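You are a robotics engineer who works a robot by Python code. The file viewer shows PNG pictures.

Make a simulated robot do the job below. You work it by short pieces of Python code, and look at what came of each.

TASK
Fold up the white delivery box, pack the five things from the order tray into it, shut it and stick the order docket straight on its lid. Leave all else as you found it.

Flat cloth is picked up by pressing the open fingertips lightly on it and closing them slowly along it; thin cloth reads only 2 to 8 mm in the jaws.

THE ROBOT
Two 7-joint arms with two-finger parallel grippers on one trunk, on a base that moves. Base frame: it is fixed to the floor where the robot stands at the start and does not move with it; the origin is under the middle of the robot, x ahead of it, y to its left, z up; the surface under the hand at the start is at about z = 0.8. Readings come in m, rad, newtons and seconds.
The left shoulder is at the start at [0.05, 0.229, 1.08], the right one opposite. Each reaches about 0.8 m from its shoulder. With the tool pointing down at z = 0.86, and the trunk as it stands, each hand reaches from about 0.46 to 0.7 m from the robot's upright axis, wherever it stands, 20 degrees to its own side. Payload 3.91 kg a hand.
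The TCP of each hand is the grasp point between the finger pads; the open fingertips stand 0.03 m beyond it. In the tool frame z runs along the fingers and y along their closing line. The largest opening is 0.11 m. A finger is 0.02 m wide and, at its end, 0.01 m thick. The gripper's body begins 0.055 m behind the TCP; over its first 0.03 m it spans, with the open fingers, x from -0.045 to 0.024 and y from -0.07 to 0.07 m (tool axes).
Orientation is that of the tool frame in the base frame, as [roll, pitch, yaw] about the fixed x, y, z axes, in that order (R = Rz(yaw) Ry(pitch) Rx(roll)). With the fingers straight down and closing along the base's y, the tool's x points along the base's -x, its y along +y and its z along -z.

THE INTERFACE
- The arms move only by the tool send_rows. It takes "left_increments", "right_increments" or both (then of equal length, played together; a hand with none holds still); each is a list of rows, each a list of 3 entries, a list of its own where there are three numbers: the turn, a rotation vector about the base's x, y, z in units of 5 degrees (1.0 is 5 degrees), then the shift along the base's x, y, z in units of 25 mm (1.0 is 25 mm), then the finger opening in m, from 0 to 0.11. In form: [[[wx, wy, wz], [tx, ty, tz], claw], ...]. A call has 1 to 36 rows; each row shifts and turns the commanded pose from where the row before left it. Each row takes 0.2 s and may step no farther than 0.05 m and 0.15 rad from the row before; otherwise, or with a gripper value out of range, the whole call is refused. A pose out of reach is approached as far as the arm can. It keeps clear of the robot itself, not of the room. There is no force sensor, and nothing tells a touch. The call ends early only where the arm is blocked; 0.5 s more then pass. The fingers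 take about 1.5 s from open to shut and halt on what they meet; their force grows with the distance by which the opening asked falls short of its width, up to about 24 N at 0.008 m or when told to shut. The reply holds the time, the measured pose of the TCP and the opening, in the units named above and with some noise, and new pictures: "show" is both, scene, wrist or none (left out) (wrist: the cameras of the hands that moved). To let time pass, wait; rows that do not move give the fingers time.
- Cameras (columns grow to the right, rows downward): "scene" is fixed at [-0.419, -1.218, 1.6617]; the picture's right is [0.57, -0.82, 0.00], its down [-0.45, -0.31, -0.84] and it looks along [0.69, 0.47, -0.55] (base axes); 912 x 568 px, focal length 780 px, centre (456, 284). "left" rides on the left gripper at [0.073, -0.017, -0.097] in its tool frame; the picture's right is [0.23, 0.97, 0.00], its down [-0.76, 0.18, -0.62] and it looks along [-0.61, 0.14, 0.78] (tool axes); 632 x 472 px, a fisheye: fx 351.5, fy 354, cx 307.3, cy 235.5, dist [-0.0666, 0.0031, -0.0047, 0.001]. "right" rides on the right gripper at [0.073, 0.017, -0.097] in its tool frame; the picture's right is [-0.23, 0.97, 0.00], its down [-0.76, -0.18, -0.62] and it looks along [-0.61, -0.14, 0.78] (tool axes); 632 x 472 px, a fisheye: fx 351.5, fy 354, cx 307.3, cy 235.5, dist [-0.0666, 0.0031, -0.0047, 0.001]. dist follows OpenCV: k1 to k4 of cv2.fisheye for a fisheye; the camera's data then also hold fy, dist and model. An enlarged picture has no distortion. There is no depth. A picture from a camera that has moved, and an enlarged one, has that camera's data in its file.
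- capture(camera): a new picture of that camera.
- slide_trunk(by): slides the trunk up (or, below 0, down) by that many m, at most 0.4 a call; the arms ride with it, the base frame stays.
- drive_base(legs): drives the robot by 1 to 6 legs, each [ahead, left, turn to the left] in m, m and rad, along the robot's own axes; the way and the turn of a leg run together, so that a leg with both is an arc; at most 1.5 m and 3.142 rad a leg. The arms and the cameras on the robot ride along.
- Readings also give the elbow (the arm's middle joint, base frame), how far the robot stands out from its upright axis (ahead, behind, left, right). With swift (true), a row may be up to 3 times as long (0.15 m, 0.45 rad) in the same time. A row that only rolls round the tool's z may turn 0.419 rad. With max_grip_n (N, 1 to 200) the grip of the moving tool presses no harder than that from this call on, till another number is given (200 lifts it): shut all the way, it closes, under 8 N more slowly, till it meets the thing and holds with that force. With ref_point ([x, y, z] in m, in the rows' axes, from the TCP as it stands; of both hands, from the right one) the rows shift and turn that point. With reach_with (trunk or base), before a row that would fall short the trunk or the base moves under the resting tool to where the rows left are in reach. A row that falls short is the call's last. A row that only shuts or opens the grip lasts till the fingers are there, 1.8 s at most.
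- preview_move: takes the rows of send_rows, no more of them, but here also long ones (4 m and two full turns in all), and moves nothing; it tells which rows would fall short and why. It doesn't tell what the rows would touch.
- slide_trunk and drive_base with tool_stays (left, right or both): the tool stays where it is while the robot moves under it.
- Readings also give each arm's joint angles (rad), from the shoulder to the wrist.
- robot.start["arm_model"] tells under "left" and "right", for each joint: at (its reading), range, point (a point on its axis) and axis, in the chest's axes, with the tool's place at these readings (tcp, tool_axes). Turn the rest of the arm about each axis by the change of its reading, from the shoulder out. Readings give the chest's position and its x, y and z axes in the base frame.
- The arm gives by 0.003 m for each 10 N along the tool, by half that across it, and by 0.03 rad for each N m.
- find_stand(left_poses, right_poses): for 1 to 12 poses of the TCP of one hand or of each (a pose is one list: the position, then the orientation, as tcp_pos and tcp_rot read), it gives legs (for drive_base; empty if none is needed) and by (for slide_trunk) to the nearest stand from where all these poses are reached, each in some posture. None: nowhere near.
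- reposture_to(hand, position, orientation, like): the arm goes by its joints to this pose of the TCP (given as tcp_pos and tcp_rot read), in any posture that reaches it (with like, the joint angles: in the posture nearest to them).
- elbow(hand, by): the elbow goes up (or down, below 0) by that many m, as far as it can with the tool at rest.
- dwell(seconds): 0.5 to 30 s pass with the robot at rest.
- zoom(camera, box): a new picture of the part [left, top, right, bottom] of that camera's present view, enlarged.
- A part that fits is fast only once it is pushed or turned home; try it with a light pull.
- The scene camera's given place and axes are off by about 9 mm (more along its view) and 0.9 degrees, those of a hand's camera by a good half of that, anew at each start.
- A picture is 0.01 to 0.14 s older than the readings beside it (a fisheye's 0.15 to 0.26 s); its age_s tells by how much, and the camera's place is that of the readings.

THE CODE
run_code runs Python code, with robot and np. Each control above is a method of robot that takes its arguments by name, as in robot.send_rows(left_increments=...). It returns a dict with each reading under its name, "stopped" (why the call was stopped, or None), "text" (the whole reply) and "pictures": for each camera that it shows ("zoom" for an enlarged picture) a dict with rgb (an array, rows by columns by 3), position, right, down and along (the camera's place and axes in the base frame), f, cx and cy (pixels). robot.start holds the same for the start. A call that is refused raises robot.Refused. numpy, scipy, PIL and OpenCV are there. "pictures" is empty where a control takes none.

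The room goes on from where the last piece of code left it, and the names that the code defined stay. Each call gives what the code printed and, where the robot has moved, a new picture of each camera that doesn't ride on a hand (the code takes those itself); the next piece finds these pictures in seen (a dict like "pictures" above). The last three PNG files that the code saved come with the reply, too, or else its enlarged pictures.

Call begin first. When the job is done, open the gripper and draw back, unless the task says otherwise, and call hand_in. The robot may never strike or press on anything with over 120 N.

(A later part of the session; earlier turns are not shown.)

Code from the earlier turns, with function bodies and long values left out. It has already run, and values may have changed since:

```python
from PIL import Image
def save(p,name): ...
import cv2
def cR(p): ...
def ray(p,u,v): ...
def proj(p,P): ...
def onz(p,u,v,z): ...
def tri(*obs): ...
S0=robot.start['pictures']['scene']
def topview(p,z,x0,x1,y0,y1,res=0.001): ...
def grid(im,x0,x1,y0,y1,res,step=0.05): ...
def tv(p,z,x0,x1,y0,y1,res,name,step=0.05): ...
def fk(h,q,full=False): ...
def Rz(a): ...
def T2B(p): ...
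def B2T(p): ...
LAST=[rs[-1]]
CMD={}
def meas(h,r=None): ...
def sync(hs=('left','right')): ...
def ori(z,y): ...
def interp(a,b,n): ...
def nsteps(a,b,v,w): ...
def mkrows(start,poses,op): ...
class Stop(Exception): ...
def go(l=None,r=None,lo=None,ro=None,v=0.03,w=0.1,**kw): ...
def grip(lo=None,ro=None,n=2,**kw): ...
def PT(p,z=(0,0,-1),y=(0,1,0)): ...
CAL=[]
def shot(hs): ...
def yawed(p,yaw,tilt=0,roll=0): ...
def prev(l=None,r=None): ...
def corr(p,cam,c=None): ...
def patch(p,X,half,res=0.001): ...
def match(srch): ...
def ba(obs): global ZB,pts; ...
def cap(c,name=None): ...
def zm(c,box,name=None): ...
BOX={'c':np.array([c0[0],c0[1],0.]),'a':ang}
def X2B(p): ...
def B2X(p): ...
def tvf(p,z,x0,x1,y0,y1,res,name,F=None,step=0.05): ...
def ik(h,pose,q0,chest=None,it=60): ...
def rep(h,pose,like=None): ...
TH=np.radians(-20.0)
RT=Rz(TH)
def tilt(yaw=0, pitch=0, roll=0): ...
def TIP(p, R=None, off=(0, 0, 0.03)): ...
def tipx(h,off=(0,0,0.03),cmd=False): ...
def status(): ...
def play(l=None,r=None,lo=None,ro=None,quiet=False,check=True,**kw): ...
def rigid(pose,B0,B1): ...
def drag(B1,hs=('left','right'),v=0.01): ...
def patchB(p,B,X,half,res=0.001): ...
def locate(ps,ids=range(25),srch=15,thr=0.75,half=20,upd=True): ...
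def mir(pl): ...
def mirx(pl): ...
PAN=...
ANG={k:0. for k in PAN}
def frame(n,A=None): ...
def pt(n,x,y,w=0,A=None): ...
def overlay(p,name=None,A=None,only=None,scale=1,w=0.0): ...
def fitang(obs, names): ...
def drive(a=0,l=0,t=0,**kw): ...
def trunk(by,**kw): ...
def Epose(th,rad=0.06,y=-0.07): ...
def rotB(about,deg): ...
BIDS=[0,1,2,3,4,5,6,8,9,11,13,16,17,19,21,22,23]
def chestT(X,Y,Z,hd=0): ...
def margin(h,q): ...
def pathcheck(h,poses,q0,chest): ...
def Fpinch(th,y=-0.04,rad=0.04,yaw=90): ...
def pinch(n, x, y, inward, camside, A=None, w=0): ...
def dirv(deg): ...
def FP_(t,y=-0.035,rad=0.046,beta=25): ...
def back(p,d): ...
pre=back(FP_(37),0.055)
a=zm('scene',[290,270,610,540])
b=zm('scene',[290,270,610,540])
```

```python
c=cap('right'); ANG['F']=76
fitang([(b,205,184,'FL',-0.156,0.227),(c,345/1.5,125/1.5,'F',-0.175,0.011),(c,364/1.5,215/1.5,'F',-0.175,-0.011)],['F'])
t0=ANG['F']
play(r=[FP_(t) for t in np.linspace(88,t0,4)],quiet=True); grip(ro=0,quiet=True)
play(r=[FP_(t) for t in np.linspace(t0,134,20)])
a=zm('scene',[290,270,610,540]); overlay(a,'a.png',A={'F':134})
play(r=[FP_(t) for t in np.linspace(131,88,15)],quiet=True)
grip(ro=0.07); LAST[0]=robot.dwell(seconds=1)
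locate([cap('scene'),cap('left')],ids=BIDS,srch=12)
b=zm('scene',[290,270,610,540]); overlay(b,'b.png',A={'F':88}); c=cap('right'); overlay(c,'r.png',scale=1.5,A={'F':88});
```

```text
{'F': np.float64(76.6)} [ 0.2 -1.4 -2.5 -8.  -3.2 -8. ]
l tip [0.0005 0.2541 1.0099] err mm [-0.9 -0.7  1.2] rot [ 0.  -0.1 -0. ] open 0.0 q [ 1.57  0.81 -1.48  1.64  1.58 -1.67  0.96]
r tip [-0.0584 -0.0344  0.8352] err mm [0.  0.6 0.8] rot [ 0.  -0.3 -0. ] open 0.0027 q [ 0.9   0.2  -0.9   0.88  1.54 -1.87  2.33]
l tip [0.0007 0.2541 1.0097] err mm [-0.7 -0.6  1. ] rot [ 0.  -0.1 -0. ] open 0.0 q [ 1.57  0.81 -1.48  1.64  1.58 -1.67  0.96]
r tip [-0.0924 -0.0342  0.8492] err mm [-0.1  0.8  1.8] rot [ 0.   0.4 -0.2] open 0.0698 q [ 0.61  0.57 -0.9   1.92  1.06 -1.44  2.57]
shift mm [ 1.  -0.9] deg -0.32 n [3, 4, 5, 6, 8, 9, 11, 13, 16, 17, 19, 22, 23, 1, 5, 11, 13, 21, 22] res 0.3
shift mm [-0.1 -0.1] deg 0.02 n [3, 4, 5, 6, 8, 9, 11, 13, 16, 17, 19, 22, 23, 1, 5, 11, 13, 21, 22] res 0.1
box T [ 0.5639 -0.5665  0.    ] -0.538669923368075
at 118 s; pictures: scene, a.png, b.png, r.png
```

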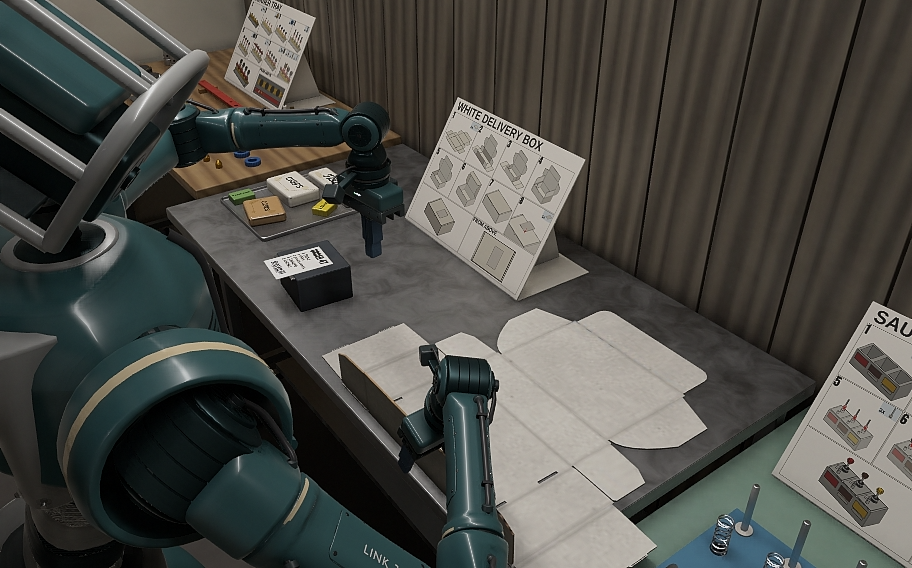

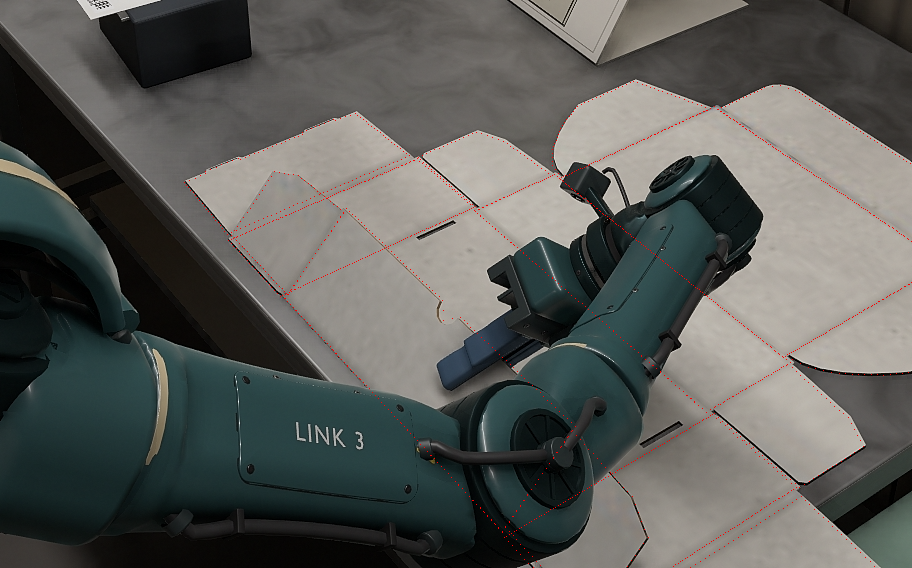

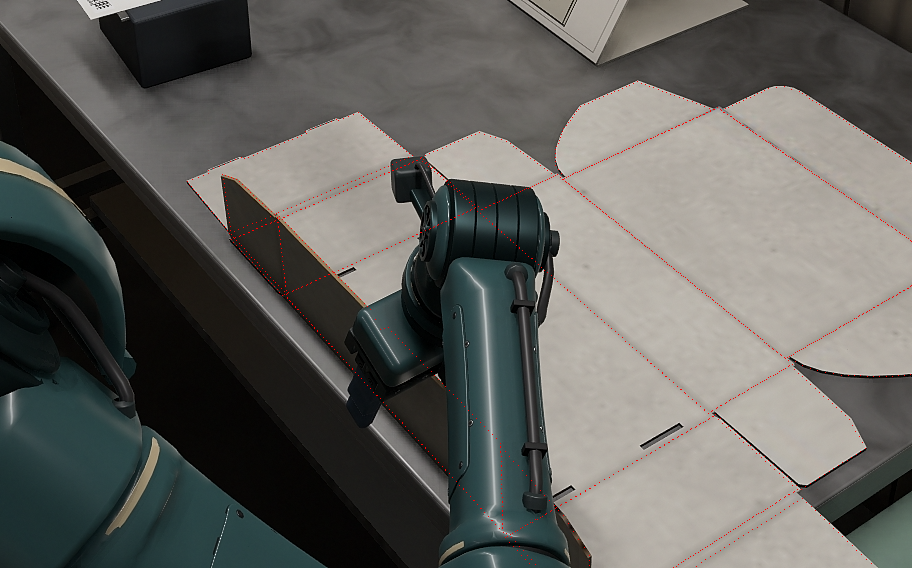

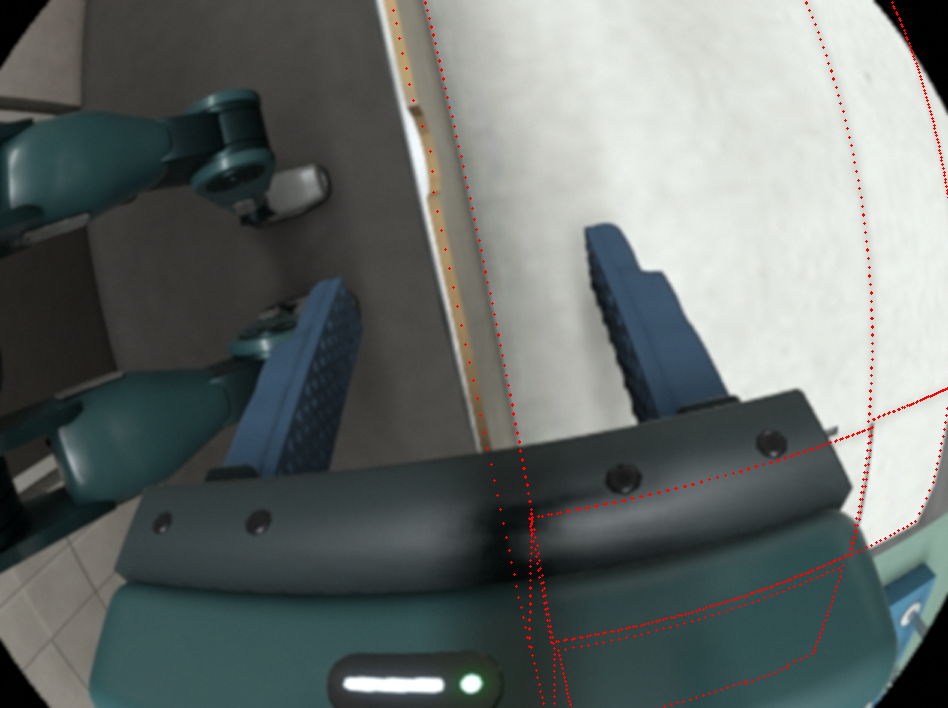

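```python
ANG['F']=88
S=cap('scene'); Rc=corr(CAL[7][1],'right'); Rd=corr(CAL[9][1],'right'); Rb=corr(CAL[3][1],'right')
Image.fromarray(np.hstack([cv2.resize(x['rgb'][:400,:330],None,fx=1.8,fy=1.8,interpolation=cv2.INTER_CUBIC) for x in (Rb,Rc,Rd)])).save('m.png')
z=zm('scene',[640,380,912,568],'z.png')
print([ (c[0]) for c in CAL])
for u,v in [(517,300),(406,217),(589,273),(298,311),(353,297)]: print(B2T(onz(corr(S0,'scene'),u,v,0.8)))
```

```text
['left', 'right', 'left', 'right', 'left', 'right', 'left', 'right', 'left', 'right']
[ 0.8771 -0.3177  0.8   ]
[0.8919 0.1048 0.8   ]
[ 1.0627 -0.3289  0.8   ]
[ 0.5116 -0.097   0.8   ]
[ 0.6217 -0.1172  0.8   ]
at 118 s; pictures: m.png, z.png
```

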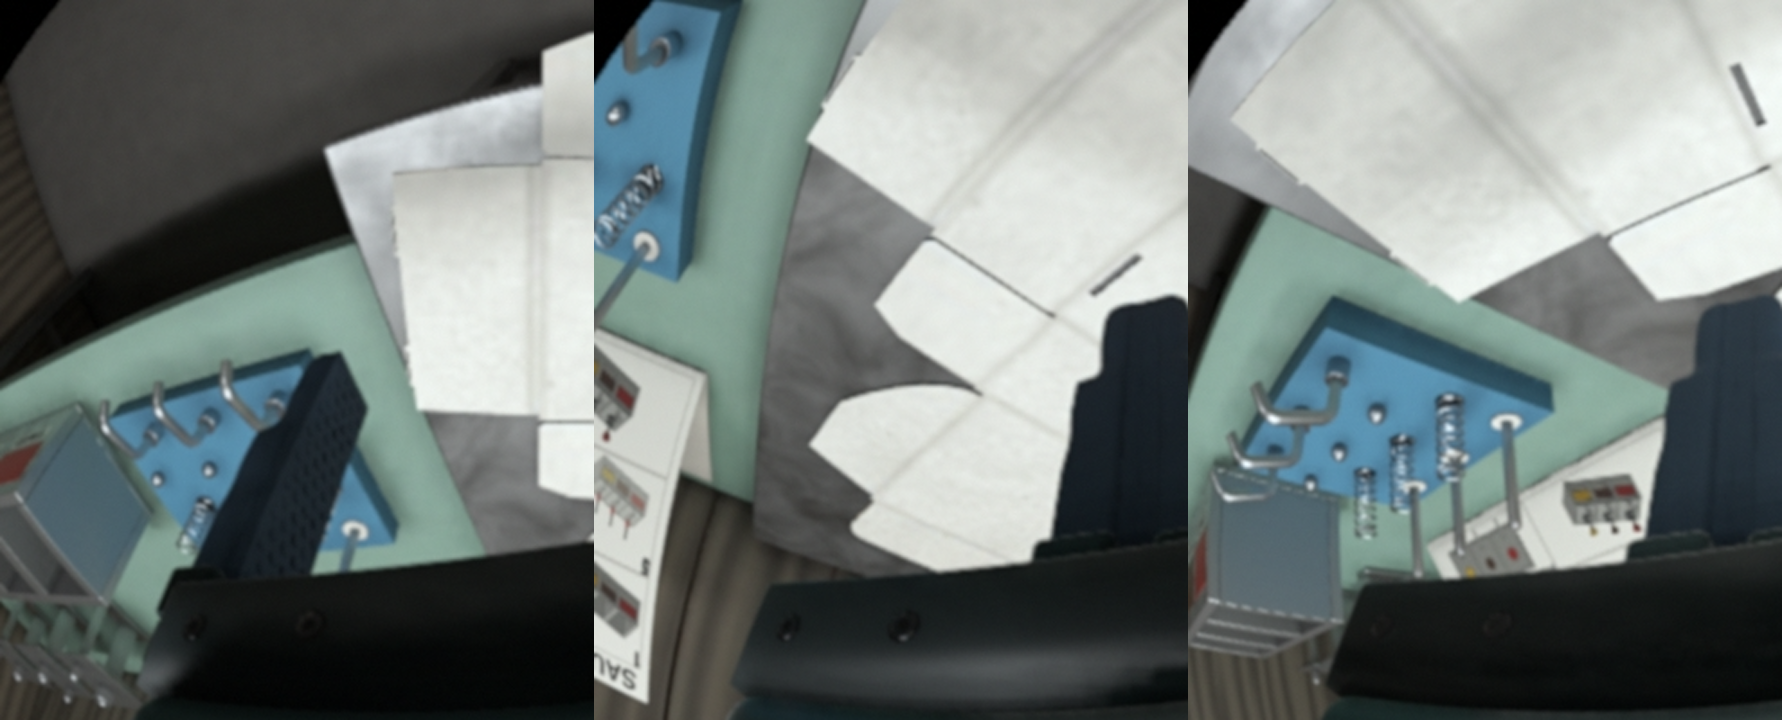

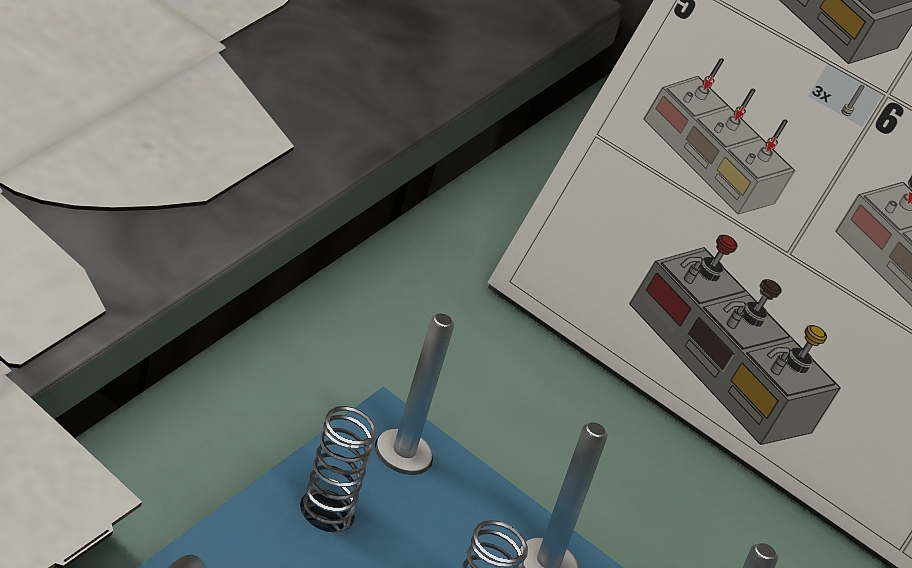

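```python
def m(i,u,v): return ((Rb,Rc,Rd)[i],(u-594*i)/1.8,v/1.8)
for o in [((z,442,320),m(2,1515,527)),((z,404,450),m(2,1505,422),m(1,644,245),m(0,354,528)),((z,349,425),m(2,1452,470)),(m(2,1338,368),m(0,278,405)),(m(2,1257,385),m(0,226,365)),((z,489,286),m(1,709,372))]:
    X,e=tri(*o); print(B2T(X),e)
```

```text
[ 0.7777 -0.926   0.8716] [0.0002, 0.0002]
[ 0.7771 -0.9266  0.7875] [0.0003, 0.0003, 0.0018, 0.0017]
[ 0.7236 -0.9251  0.8396] [0.0002, 0.0002]
[ 0.6305 -0.9305  0.7873] [0.001, 0.001]
[ 0.5716 -0.9358  0.8152] [0.0005, 0.0005]
[ 0.926  -0.8751  0.7586] [0.0012, 0.0012]
at 118 s; pictures: none, as the robot has not moved
```

```python
def outline(A=None):
    o=[]
    for n in PAN:
        pl=[pt(n,x,y,0,A) for x,y in PAN[n][3]]
        for a,b in zip(pl,pl[1:]+pl[:1]): o+=list(np.linspace(a,b,max(2,int(np.linalg.norm(b-a)/0.012))))
    return np.array(o)
OBS={'card':np.array([(0.877,-0.318),(0.892,0.105),(1.075,0.1),(1.063,-0.329)]),'prn':np.array([(0.51,-0.097),(0.53,0.02),(0.642,0.0),(0.622,-0.117)]),'pins':np.array([(0.555,-0.912),(0.95,-0.912),(0.95,-1.2),(0.555,-1.2)]),'card2':np.array([(0.92,-0.875),(1.1,-0.875),(1.1,-1.2),(0.92,-1.2)]),'wall':np.array([(1.115,1),(1.3,1),(1.3,-2),(1.115,-2)])}
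def pdist(Q,pl):
    d=[];s=[]
    for a,b in zip(pl,np.roll(pl,-1,0)):
        t=np.clip((Q-a)@(b-a)/((b-a)@(b-a)),0,1); d.append(np.linalg.norm(Q-a-t[:,None]*(b-a),axis=1)); s.append((b-a)[0]*(Q-a)[:,1]-(b-a)[1]*(Q-a)[:,0])
    s=np.array(s); ins=(s>0).all(0)|(s<0).all(0); return (np.min(d,0)*np.where(ins,-1,1)).min()
def clear(O,X,Y,deg,rob=None):
    Q=O[:,:2]@Rz(np.radians(deg))[:2,:2].T+(X,Y); r={k:round(pdist(Q,v),3) for k,v in OBS.items()}
    if rob is not None: r['rob']=round(np.linalg.norm(Q-rob,axis=1).min()-0.17,3)
    return r
O=outline()
for sg in (1,-1):
  for deg in range(0,91,10):
    best=max([(min(clear(O[::2],X,Y,sg*deg).values())-0.02*abs(X-0.58),X,Y) for X in np.arange(0.52,0.621,0.02) for Y in np.arange(-0.68,-0.39,0.02)])
    print(sg*deg,np.round(best,3),clear(O,best[1],best[2],sg*deg,np.array([0.0,-0.55])))
```

```text
0 [ 0.04  0.52 -0.54] {'card': np.float64(0.041), 'prn': np.float64(0.11), 'pins': np.float64(0.055), 'card2': np.float64(0.152), 'wall': np.float64(0.165), 'rob': np.float64(0.257)}
10 [ 0.035  0.52  -0.56 ] {'card': np.float64(0.044), 'prn': np.float64(0.13), 'pins': np.float64(0.036), 'card2': np.float64(0.175), 'wall': np.float64(0.153), 'rob': np.float64(0.247)}
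20 [ 0.002  0.52  -0.58 ] {'card': np.float64(0.003), 'prn': np.float64(0.159), 'pins': np.float64(0.011), 'card2': np.float64(0.209), 'wall': np.float64(0.154), 'rob': np.float64(0.215)}
30 [ 0.012  0.52  -0.58 ] {'card': np.float64(0.011), 'prn': np.float64(0.144), 'pins': np.float64(0.017), 'card2': np.float64(0.181), 'wall': np.float64(0.167), 'rob': np.float64(0.178)}
40 [ 0.016  0.52  -0.6  ] {'card': np.float64(0.025), 'prn': np.float64(0.12), 'pins': np.float64(0.017), 'card2': np.float64(0.16), 'wall': np.float64(0.192), 'rob': np.float64(0.117)}
50 [ 0.024  0.52  -0.62 ] {'card': np.float64(0.031), 'prn': np.float64(0.125), 'pins': np.float64(0.025), 'card2': np.float64(0.153), 'wall': np.float64(0.23), 'rob': np.float64(0.064)}
60 [ 0.04  0.52 -0.6 ] {'card': np.float64(0.041), 'prn': np.float64(0.056), 'pins': np.float64(0.081), 'card2': np.float64(0.167), 'wall': np.float64(0.257), 'rob': np.float64(0.038)}
70 [ 0.083  0.52  -0.64 ] {'card': np.float64(0.098), 'prn': np.float64(0.091), 'pins': np.float64(0.084), 'card2': np.float64(0.141), 'wall': np.float64(0.271), 'rob': np.float64(0.035)}
80 [ 0.112  0.52  -0.66 ] {'card': np.float64(0.117), 'prn': np.float64(0.122), 'pins': np.float64(0.113), 'card2': np.float64(0.13), 'wall': np.float64(0.271), 'rob': np.float64(0.045)}
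90 [ 0.132  0.52  -0.68 ] {'card': np.float64(0.157), 'prn': np.float64(0.133), 'pins': np.float64(0.139), 'card2': np.float64(0.139), 'wall': np.float64(0.278), 'rob': np.float64(0.041)}
0 [ 0.04  0.52 -0.54] {'card': np.float64(0.041), 'prn': np.float64(0.11), 'pins': np.float64(0.055), 'card2': np.float64(0.152), 'wall': np.float64(0.165), 'rob': np.float64(0.257)}
-10 [ 0.055  0.52  -0.52 ] {'card': np.float64(0.056), 'prn': np.float64(0.098), 'pins': np.float64(0.068), 'card2': np.float64(0.155), 'wall': np.float64(0.153), 'rob': np.float64(0.243)}
-20 [ 0.088  0.52  -0.52 ] {'card': np.float64(0.106), 'prn': np.float64(0.091), 'pins': np.float64(0.089), 'card2': np.float64(0.105), 'wall': np.float64(0.154), 'rob': np.float64(0.215)}
-30 [ 0.072  0.56  -0.5  ] {'card': np.float64(0.088), 'prn': np.float64(0.072), 'pins': np.float64(0.074), 'card2': np.float64(0.079), 'wall': np.float64(0.127), 'rob': np.float64(0.205)}
-40 [ 0.07  0.54 -0.46] {'card': np.float64(0.071), 'prn': np.float64(0.072), 'pins': np.float64(0.087), 'card2': np.float64(0.128), 'wall': np.float64(0.172), 'rob': np.float64(0.119)}
-50 [ 0.063  0.52  -0.4  ] {'card': np.float64(0.064), 'prn': np.float64(0.064), 'pins': np.float64(0.109), 'card2': np.float64(0.191), 'wall': np.float64(0.23), 'rob': np.float64(0.055)}
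-60 [ 0.045  0.52  -0.42 ] {'card': np.float64(0.046), 'prn': np.float64(0.119), 'pins': np.float64(0.064), 'card2': np.float64(0.164), 'wall': np.float64(0.257), 'rob': np.float64(0.041)}
-70 [ 0.05  0.52 -0.42] {'card': np.float64(0.054), 'prn': np.float64(0.157), 'pins': np.float64(0.051), 'card2': np.float64(0.172), 'wall': np.float64(0.271), 'rob': np.float64(0.046)}
-80 [ 0.052  0.52  -0.42 ] {'card': np.float64(0.053), 'prn': np.float64(0.187), 'pins': np.float64(0.061), 'card2': np.float64(0.215), 'wall': np.float64(0.271), 'rob': np.float64(0.048)}
-90 [ 0.045  0.52  -0.42 ] {'card': np.float64(0.046), 'prn': np.float64(0.21), 'pins': np.float64(0.062), 'card2': np.float64(0.237), 'wall': np.float64(0.278), 'rob': np.float64(0.041)}
at 118 s; pictures: none, as the robot has not moved
```

```python
BOXs=dict(BOX); BOX.update(c=T2B((0.60,-0.44,0)),a=TH-np.pi/2)
def BP_(t,cs,beta=40,rad=0.048,y=-0.182): return pinch('BR',0.0905+rad,y,dirv(90+beta),cs,{'B':t})
for beta in (35,45):
 for cs in (1,-1):
  P=[BP_(t,cs,beta) for t in range(0,136,9)]
  print('beta',beta,'cs',cs,'cam(box)',(Rz(BOX['a']).T@P[0][1][:,0]).round(2))
  for X,Y in ((0.0,-0.5),(-0.05,-0.45),(0,-0.38)):
   for Z in (1.08,1.2):
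    best=min([pathcheck('right',P,np.array([0.5,0.6,-0.9,1.9,q5,-1.0,q7]),chestT(X,Y,Z)) for q7 in (-2,0,2) for q5 in (0,1.2)],key=lambda r:r[0]-0.01*r[1]); print('  ',X,Y,Z,*best)
BOX.update(BOXs)
```

```text
beta 35 cs 1 cam(box) [-0.82 -0.57  0.  ]
   0.0 -0.5 1.08 0.0 0.09 (6, 4) [ 0.08 -0.28 -0.99  1.83 -1.23 -1.66  0.14]
   0.0 -0.5 1.2 0.0 0.23 (15, 2) [ 0.05 -0.17 -1.    1.55 -1.19 -1.54  0.5 ]
   -0.05 -0.45 1.08 0.0 0.18 (7, 4) [ 0.18 -0.17 -0.85  1.88 -1.07 -1.6   0.09]
   -0.05 -0.45 1.2 0.0 0.34 (15, 2) [ 0.14 -0.06 -0.91  1.6  -1.05 -1.46  0.46]
   0 -0.38 1.08 0.0111 0.0 (7, 4) [-0.07 -0.06 -0.77  2.18 -1.11 -1.5  -0.02]
   0 -0.38 1.2 0.0 0.26 (9, 4) [-0.12  0.08 -0.79  1.89 -1.12 -1.36  0.39]
beta 35 cs -1 cam(box) [0.82 0.57 0.  ]
   0.0 -0.5 1.08 0.0 0.04 (12, 6) [ 0.31 -0.15 -1.14  1.83 -1.01 -1.9  -2.89]
   0.0 -0.5 1.2 0.0 0.3 (15, 6) [ 0.22 -0.08 -1.18  1.55 -0.99 -1.71 -2.55]
   -0.05 -0.45 1.08 0.0 0.15 (15, 6) [ 1.71 -0.09 -2.21  1.88  0.81 -1.86 -1.47]
   -0.05 -0.45 1.2 0.0 0.25 (15, 6) [ 0.48  0.11 -1.3   1.6  -0.67 -1.76 -2.43]
   0 -0.38 1.08 0.0403 0.0 (7, 4) [ 0.44  0.29 -1.19  2.18 -0.72 -2.01 -2.78]
   0 -0.38 1.2 0.0 0.26 (9, 4) [ 0.22  0.31 -1.17  1.89 -0.84 -1.7  -2.53]
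beta 45 cs 1 cam(box) [-0.71 -0.71  0.  ]
   0.0 -0.5 1.08 0.0 0.06 (10, 6) [ 1.75 -0.31 -2.13  1.74  1.16 -1.87  1.72]
   0.0 -0.5 1.2 0.0 0.14 (15, 2) [ 0.11 -0.26 -0.95  1.48 -1.12 -1.67  0.45]
   -0.05 -0.45 1.08 0.0 0.18 (15, 6) [ 1.73 -0.11 -2.15  1.78  1.   -1.82  1.61]
   -0.05 -0.45 1.2 0.0 0.24 (15, 2) [ 0.19 -0.16 -0.86  1.53 -1.   -1.61  0.4 ]
   0 -0.38 1.08 0.0 0.01 (8, 4) [ 1.84 -0.02 -2.27  2.11  1.04 -1.81  1.85]
   0 -0.38 1.2 0.0 0.24 (9, 4) [-0.08 -0.04 -0.74  1.85 -1.09 -1.5   0.28]
beta 45 cs -1 cam(box) [0.71 0.71 0.  ]
   0.0 -0.5 1.08 0.0 0.09 (15, 2) [ 1.76 -0.31 -2.14  1.74  1.17 -1.86 -1.42]
   0.0 -0.5 1.2 0.0 0.07 (14, 6) [ 0.34 -0.14 -1.2   1.48 -0.8  -1.89 -2.53]
   -0.05 -0.45 1.08 0.0 0.2 (15, 6) [ 1.75 -0.12 -2.17  1.78  1.02 -1.8  -1.52]
   -0.05 -0.45 1.2 0.0 0.05 (15, 6) [ 1.08  0.03 -1.89  1.53  0.27 -1.96 -1.85]
   0 -0.38 1.08 0.0 0.01 (8, 4) [ 1.86 -0.04 -2.29  2.11  1.07 -1.79 -1.28]
   0 -0.38 1.2 0.0 0.05 (14, 6) [ 0.43  0.28 -1.29  1.85 -0.56 -1.96 -2.44]
at 118 s; pictures: none, as the robot has not moved
```

```python
go(r=back(CMD['right'],0.08),v=0.02,quiet=True)
go(r=TIP((-0.16,-0.22,1.0),tilt(0,20)),quiet=True)
drive(-0.075,0.05)
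def Fhold(y,yaw,rad=0.04): return TIP(pt('F',-0.0905-rad,y),tilt(yaw,90-ANG['F']))
H=Fhold(-0.04,90)
go(l=back(H,0.12),lo=0.04,quiet=True); go(l=back(H,0.06),v=0.02)
overlay(cap('left'),'l.png',scale=1.5);
```

```text
PREVIEW (chunk 0): right hand would fall short: row 16, 17, 18 (row 16: joint 4 at its end (1 is at the shoulder); short by 0.004 m and 0.017 rad; the last pose is in reach with the trunk moved by -0.1 m; with reach_with the robot looks for a place from which the rows are in reach)
Traceback (most recent call last):
  File "code36", line 3, in <module>
    go(r=TIP((-0.16,-0.22,1.0),tilt(0,20)),quiet=True)
    ~~^^^^^^^^^^^^^^^^^^^^^^^^^^^^^^^^^^^^^^^^^^^^^^^^
  File "code7", line 58, in go
    return play(interp(CMD['left'],l,n) if l is not None else None,interp(CMD['right'],r,n) if r is not None else None,lo,ro,**kw)
  File "code16", line 18, in play
    print('PREVIEW (chunk %d):'%s,pv['text']); raise Stop()
                                               ^^^^^^^^^^^^
Stop
at 119 s; pictures: scene
```

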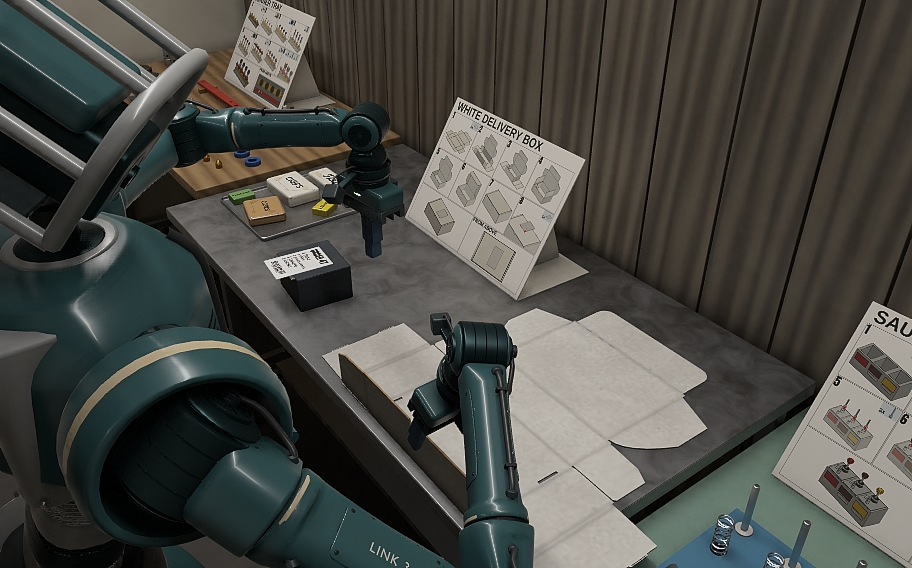

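```python
go(r=TIP((-0.06,-0.28,0.99),tilt(0,15)),quiet=True)
drive(-0.075,0.05)
def Fhold(y,yaw,rad=0.04): return TIP(pt('F',-0.0905-rad,y),tilt(yaw,90-ANG['F']))
H=Fhold(-0.04,90)
go(l=back(H,0.12),lo=0.04,quiet=True); go(l=back(H,0.06),v=0.02)
overlay(cap('left'),'l.png',scale=1.5);
```

```text
robot T [-0.0063 -0.5013  0.    ] 0.1
l tip [-0.093  -0.0375  0.9022] err mm [0.9 2.5 0.8] rot [-0.  -0.2 -0.2] open 0.0397 q [ 1.41 -0.13 -1.6   1.09  1.4  -1.48  2.79]
r tip [-0.1361 -0.2294  0.9902] err mm [-0.1  0.1 -0.4] rot [0. 0. 0.] open 0.0698 q [ 0.93  1.15 -0.81  2.13  1.24 -1.67  0.85]
at 129 s; pictures: scene, l.png
```

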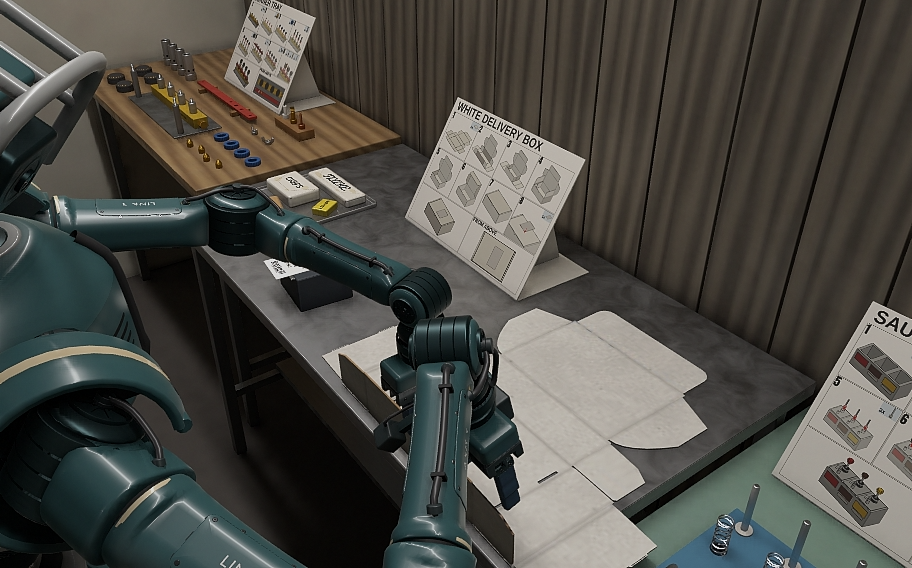

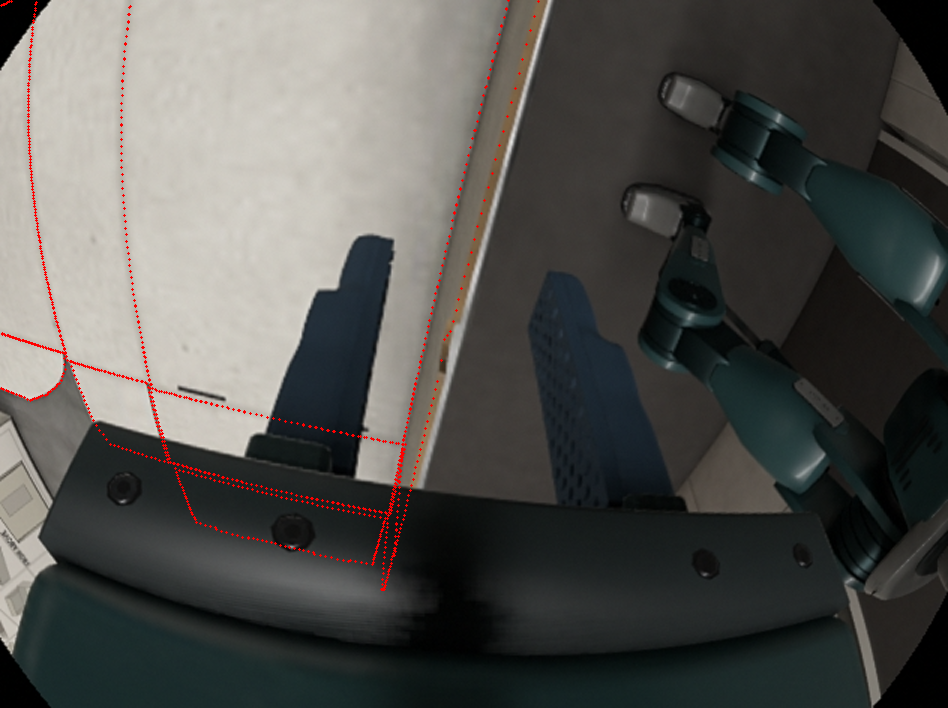

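```python
go(r=TIP((-0.13,-0.36,1.02),tilt(0,15)),quiet=True)
WP=[(0.55,-0.545,-10),(0.55,-0.52,-20),(0.555,-0.495,-30),(0.55,-0.465,-40),(0.54,-0.44,-50),(0.54,-0.435,-60),(0.55,-0.435,-70),(0.575,-0.44,-80),(0.60,-0.445,-90)]
for w in WP: print(w,{k:float(v) for k,v in clear(O,*w,np.array([-0.006,-0.5])).items()})
go(l=H,v=0.015,quiet=True); grip(lo=0)
def BT(X,Y,d): return {'c':T2B((X,Y,0)),'a':TH+np.radians(d)}
def dragpath(wps,hs,v=0.008,dz=0):
    B0=dict(BOX); Bs=[]; cur=B0
    for w in wps:
        B1=BT(*w); n=int((np.linalg.norm(B1['c']-cur['c'])+0.15*abs(B1['a']-cur['a']))/v)+1
        Bs+=[{'c':cur['c']+(B1['c']-cur['c'])*k/n,'a':cur['a']+(B1['a']-cur['a'])*k/n} for k in range(1,n+1)]; cur=B1
    seq={h:[rigid(CMD[h],B0,b) for b in Bs] for h in hs}
    play(l=seq.get('left'),r=seq.get('right'),quiet=True); BOX.update(cur); status()
dragpath(WP[:5],('left',))
S=cap('scene'); locate([S],ids=BIDS,srch=20); overlay(S,'s.png');
```

```text
(0.55, -0.545, -10) {'card': 0.075, 'prn': 0.117, 'pins': 0.043, 'card2': 0.116, 'wall': 0.123, 'rob': 0.292}
(0.55, -0.52, -20) {'card': 0.097, 'prn': 0.085, 'pins': 0.075, 'card2': 0.097, 'wall': 0.124, 'rob': 0.266}
(0.555, -0.495, -30) {'card': 0.093, 'prn': 0.065, 'pins': 0.079, 'card2': 0.086, 'wall': 0.132, 'rob': 0.225}
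(0.55, -0.465, -40) {'card': 0.061, 'prn': 0.083, 'pins': 0.082, 'card2': 0.117, 'wall': 0.162, 'rob': 0.156}
(0.54, -0.44, -50) {'card': 0.042, 'prn': 0.107, 'pins': 0.069, 'card2': 0.148, 'wall': 0.21, 'rob': 0.092}
(0.54, -0.435, -60) {'card': 0.034, 'prn': 0.142, 'pins': 0.049, 'card2': 0.141, 'wall': 0.237, 'rob': 0.062}
(0.55, -0.435, -70) {'card': 0.033, 'prn': 0.181, 'pins': 0.036, 'card2': 0.139, 'wall': 0.241, 'rob': 0.065}
(0.575, -0.44, -80) {'card': 0.004, 'prn': 0.217, 'pins': 0.032, 'card2': 0.157, 'wall': 0.216, 'rob': 0.096}
(0.6, -0.445, -90) {'card': 0.039, 'prn': 0.235, 'pins': 0.037, 'card2': 0.159, 'wall': 0.198, 'rob': 0.119}
l tip [-0.0904 -0.0378  0.8424] err mm [1.4 2.2 0.9] rot [ 0.1 -0.2 -0.1] open 0.0027 q [ 1.3  -0.17 -1.65  0.99  1.33 -1.39  2.74]
r tip [-0.1341 -0.3602  1.0191] err mm [-3.9 -0.1 -0.9] rot [-0.1  0.3 -0.1] open 0.0698 q [ 0.87  1.45 -0.71  1.93  1.44 -1.52  0.45]
l tip [-0.0911 -0.0379  0.8411] err mm [ 0.8  2.2 -0.4] rot [-0.2  0.  -0.2] open 0.0027 q [ 1.36  0.52 -1.74  1.65  1.36 -1.28  1.86]
r tip [ 0.2988 -0.3991  1.0191] err mm [-2.5 -3.2 -0.9] rot [-0.3  0.  -0.1] open 0.0698 q [ 0.87  1.45 -0.71  1.93  1.44 -1.52  0.45]
shift mm [1.3 1.3] deg -0.05 n [0, 1, 2, 3, 4, 5, 6, 11, 13, 16, 21] res 0.5
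shift mm [0.1 0.1] deg -0.03 n [0, 1, 2, 3, 4, 5, 6, 11, 13, 16, 21] res 0.1
box T [ 0.542  -0.4401  0.    ] -50.079141975346346
at 141 s; pictures: scene, s.png
```

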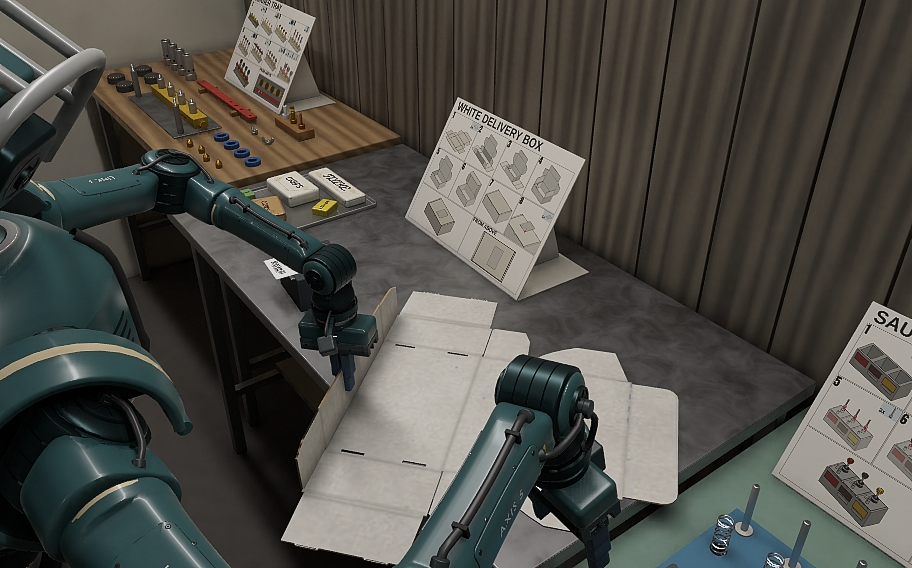

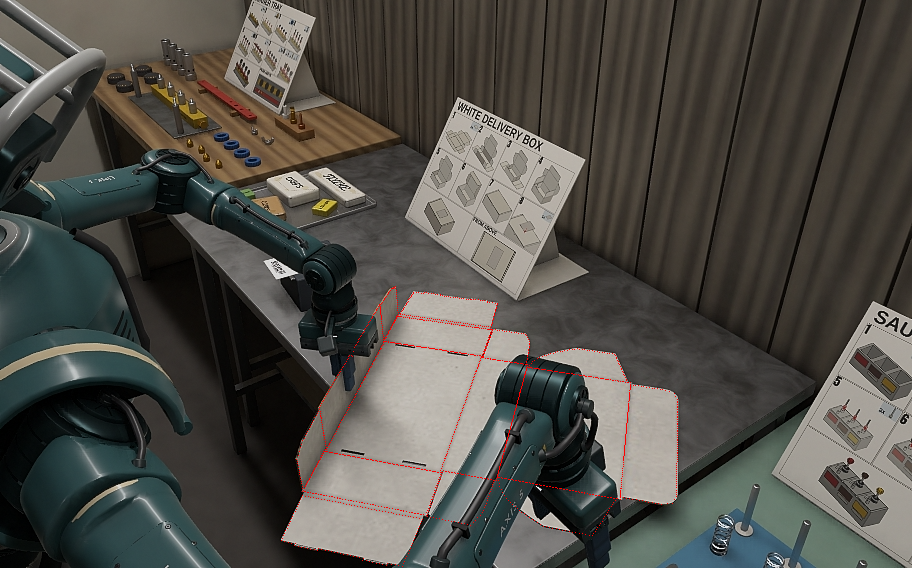

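```python
WP=[(0.54,-0.435,-60),(0.54,-0.435,-70),(0.545,-0.44,-80),(0.55,-0.445,-90),(0.60,-0.445,-90)]
for w in WP: print(w,min(clear(O,*w,np.array([-0.006,-0.5])).values()))
dragpath(WP,('left',))
LAST[0]=robot.dwell(seconds=0.5)
S=cap('scene'); locate([S,cap('right')],ids=BIDS,srch=12); overlay(S,'s.png');
```

```text
(0.54, -0.435, -60) 0.034
(0.54, -0.435, -70) 0.036
(0.545, -0.44, -80) 0.031
(0.55, -0.445, -90) 0.037
(0.6, -0.445, -90) 0.037
l tip [-0.0944 -0.0397  0.8411] err mm [-1.2  2.  -0.4] rot [-0.3 -0.1 -0.5] open 0.0027 q [ 1.37  0.4  -1.69  1.1   1.52 -1.29  0.71]
r tip [ 0.4803 -0.1738  1.0193] err mm [ 0.1 -4.2 -0.7] rot [-0.3 -0.  -0. ] open 0.0698 q [ 0.87  1.45 -0.71  1.93  1.44 -1.52  0.45]
shift mm [-1.  -2.5] deg -0.61 n [0, 2, 3, 4, 5, 6, 9, 11, 13, 16, 17, 19, 0, 1, 4, 5, 13, 17, 21] res 0.6
shift mm [0.2 0. ] deg -0.05 n [0, 2, 3, 4, 5, 6, 9, 11, 13, 16, 17, 19, 22, 0, 1, 4, 5, 13, 17, 21] res 0.9
box T [ 0.5975 -0.4442  0.    ] -90.65941749448234
at 147 s; pictures: scene, s.png
```

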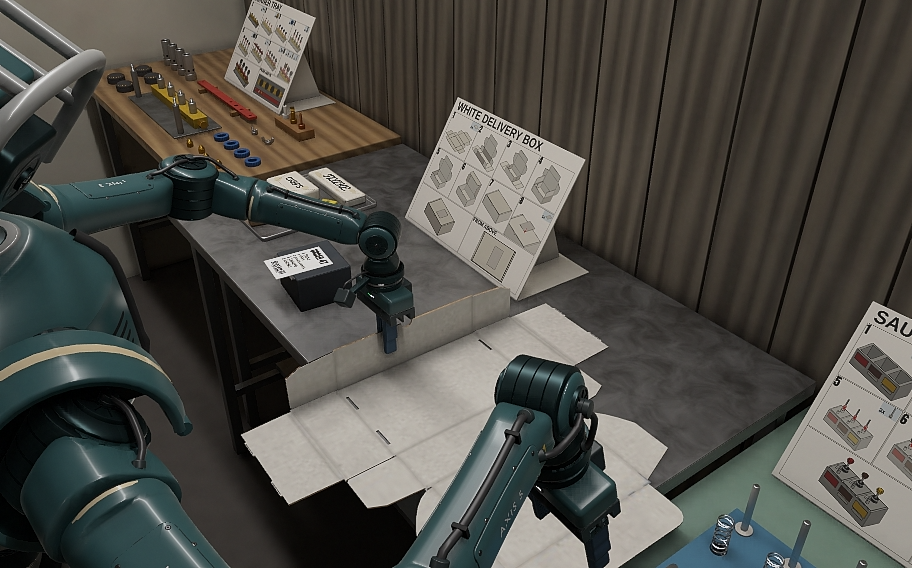

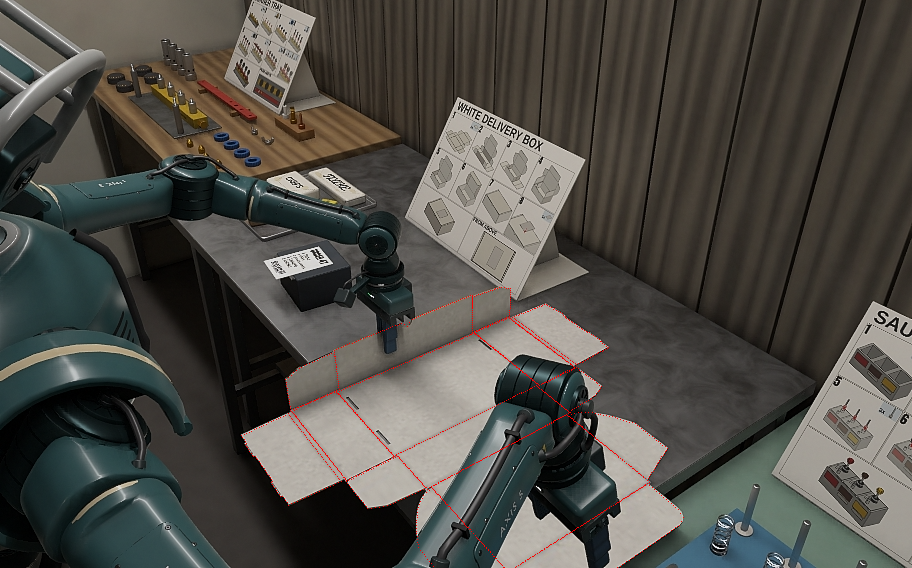

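```python
grip(lo=0.04,quiet=True); go(l=back(CMD['left'],0.08),v=0.02,quiet=True)
go(l=(T2B((0.40,-0.12,1.03)),RT@tilt(0,15,-15)),quiet=True)
drive(-0.035,0.05)
def BP_(t,beta=37,rad=0.05,y=-0.18): return pinch('BR',0.0905+rad,y,dirv(90+beta),1,{'B':t})
pre=back(BP_(0),0.075)
go(r=(pre[0]+[0,0,0.13],pre[1]),ro=0.03)
go(r=pre,v=0.02)
c=cap('right'); overlay(c,'r.png',scale=1.5); print(LAST[0]['right_elbow'])
print(prev(r=interp(pre,BP_(0),3)+[BP_(t) for t in np.arange(5,136,5)])['text'])
```

```text
robot T [-0.0393 -0.4518  0.    ] 0.6
l tip [-0.3643 -0.2262  1.002 ] err mm [-0.1  0.1  0. ] rot [0. 0. 0.] open 0.0397 q [ 1.58  1.53 -1.55  1.97  1.72 -1.26  0.37]
r tip [ 0.1844 -0.2385  0.9291] err mm [-1.2  1.5 -2.5] rot [0.2 0.1 0.1] open 0.0298 q [-0.5   0.13  0.21  2.14  1.69 -0.74  0.13]
l tip [-0.3642 -0.2261  1.002 ] err mm [-0.   0.1  0. ] rot [0. 0. 0.] open 0.0397 q [ 1.58  1.53 -1.55  1.97  1.72 -1.26  0.37]
r tip [ 0.1829 -0.2394  0.7995] err mm [-2.7  0.6 -2.1] rot [0.2 0.  0.2] open 0.0298 q [-0.4  -0.    0.25  1.66  1.91 -0.93 -0.39]
[-0.3212, -0.6108, 0.9068]
every row is in reach
at 159 s; pictures: scene, r.png
```

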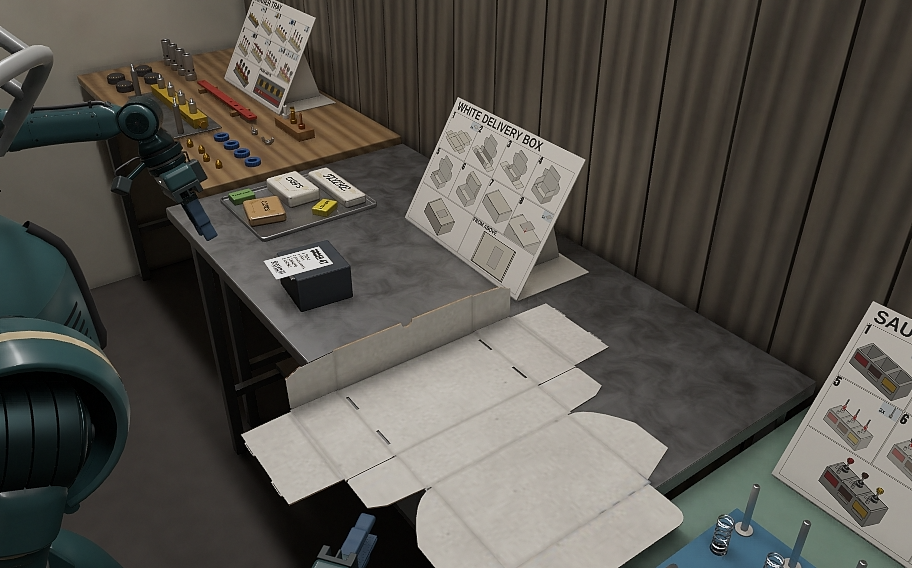

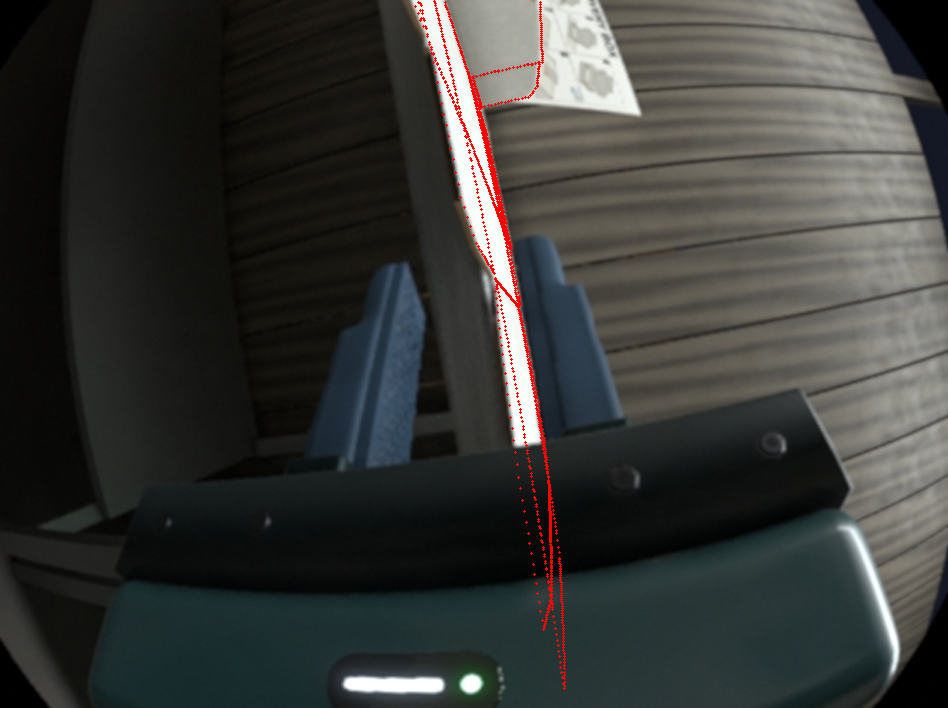

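```python
def trim(h,e_box=None,f=1.0):
    P,R=meas(h)
    if e_box is None: CMD[h]=(CMD[h][0]+f*(P-CMD[h][0]),CMD[h][1])
    else: CMD[h]=(CMD[h][0]+Rz(BOX['a'])@np.array(e_box)*0.001,CMD[h][1])
trim('right',(-1.7,0.8,-2.0))
S=cap('scene'); locate([S],ids=BIDS,srch=8)
go(r=BP_(0),v=0.012); zm('scene',[300,440,480,568],'z.png'); grip(ro=0)
play(r=[BP_(t) for t in np.arange(3,61,3)])
S=cap('scene'); overlay(S,'s.png',A={'B':60});
```

```text
shift mm [-0.3 -0. ] deg -0.04 n [0, 1, 2, 3, 4, 5, 6, 9, 11, 13, 16, 17, 19, 21, 22, 23] res 0.2
shift mm [ 0.1 -0.1] deg 0.02 n [0, 1, 2, 3, 4, 5, 6, 9, 11, 13, 16, 17, 19, 21, 22, 23] res 0.1
box T [ 0.5974 -0.444   0.    ] -90.68031540041834
l tip [-0.3639 -0.226   1.002 ] err mm [-0.1  0.2  0. ] rot [0. 0. 0.] open 0.0397 q [ 1.58  1.53 -1.55  1.97  1.72 -1.26  0.37]
r tip [ 0.142  -0.1792  0.8025] err mm [1.6 0.9 0.9] rot [0.2 0.1 0.2] open 0.0298 q [-0.25 -0.04  0.16  1.58  1.81 -0.82 -0.34]
l tip [-0.3639 -0.2261  1.0021] err mm [-0.   0.1  0.1] rot [0. 0. 0.] open 0.0397 q [ 1.58  1.53 -1.55  1.97  1.72 -1.26  0.37]
r tip [ 0.142  -0.1795  0.8022] err mm [1.6 0.6 0.6] rot [0.  0.1 0.1] open 0.0023 q [-0.25 -0.04  0.16  1.58  1.81 -0.82 -0.33]
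l tip [-0.3639 -0.2262  1.0022] err mm [0.  0.  0.2] rot [0. 0. 0.] open 0.0397 q [ 1.58  1.53 -1.55  1.97  1.72 -1.25  0.37]
r tip [ 0.1166 -0.1792  0.8453] err mm [1.2 0.7 0.4] rot [ 0.   0.7 -0.2] open 0.0025 q [-0.26 -0.02 -0.18  2.11  0.17 -0.84  0.38]
at 167 s; pictures: scene, z.png, s.png
```

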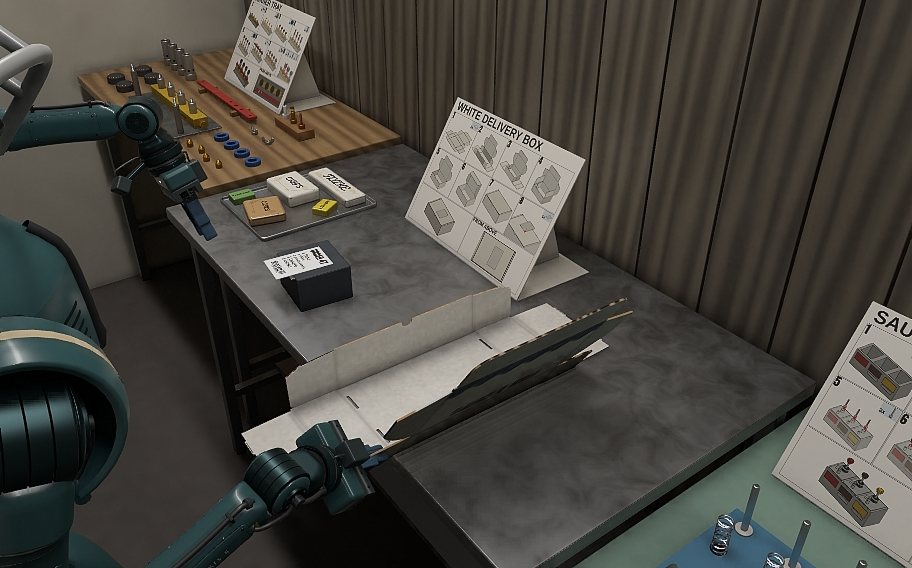

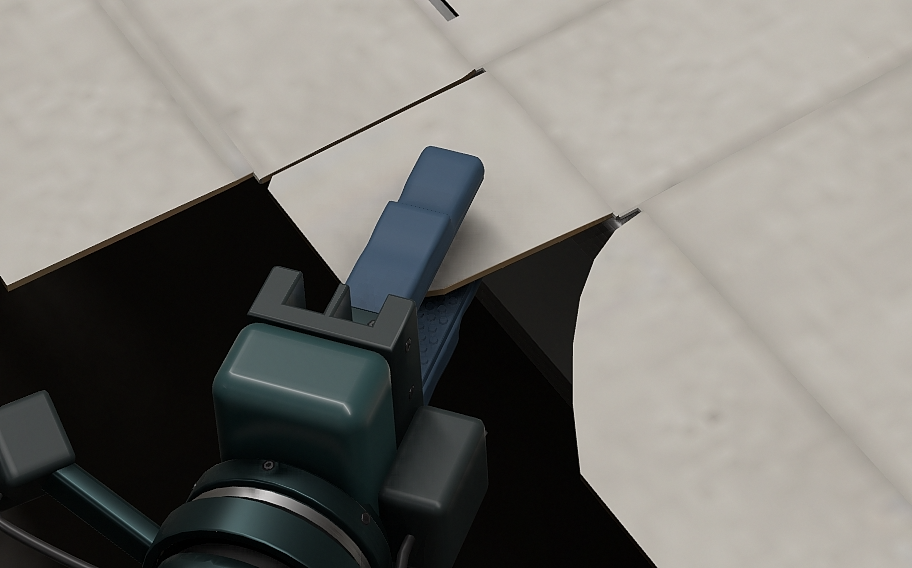

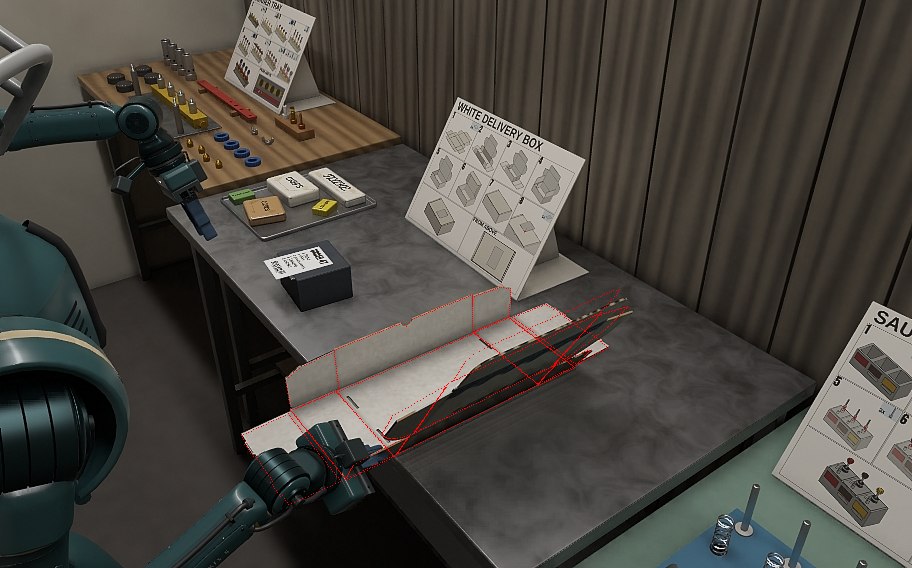

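```python
play(r=[BP_(t) for t in np.arange(63,134.1,3)]+[BP_(134)])
a=zm('scene',[230,180,630,520]); overlay(a,'a.png',A={'B':134})
play(r=[BP_(t) for t in np.arange(131,87.9,-3)]+[BP_(88)],quiet=True)
grip(ro=0.05); LAST[0]=robot.dwell(seconds=1.5)
ANG['B']=88
b=zm('scene',[230,180,630,520]); overlay(b,'b.png'); c=cap('right'); overlay(c,'r.png',scale=1.5);
```

```text
l tip [-0.3639 -0.2262  1.002 ] err mm [0. 0. 0.] rot [0. 0. 0.] open 0.0397 q [ 1.58  1.53 -1.55  1.97  1.72 -1.26  0.37]
r tip [ 0.0561 -0.1784  0.8372] err mm [ 0.4  1.6 -0.3] rot [-0.   0.1  0.1] open 0.0024 q [ 0.23  0.01 -1.03  1.64 -0.92 -1.64  0.53]
l tip [-0.3639 -0.2261  1.002 ] err mm [-0.   0.1  0. ] rot [0. 0. 0.] open 0.0397 q [ 1.58  1.53 -1.55  1.97  1.72 -1.25  0.37]
r tip [ 0.0938 -0.1796  0.8514] err mm [ 1.5  0.4 -0. ] rot [-0.1  0.1 -0. ] open 0.0504 q [ 0.03  0.24 -0.7   2.08 -0.42 -1.24  0.81]
at 179 s; pictures: scene, a.png, b.png, r.png
```

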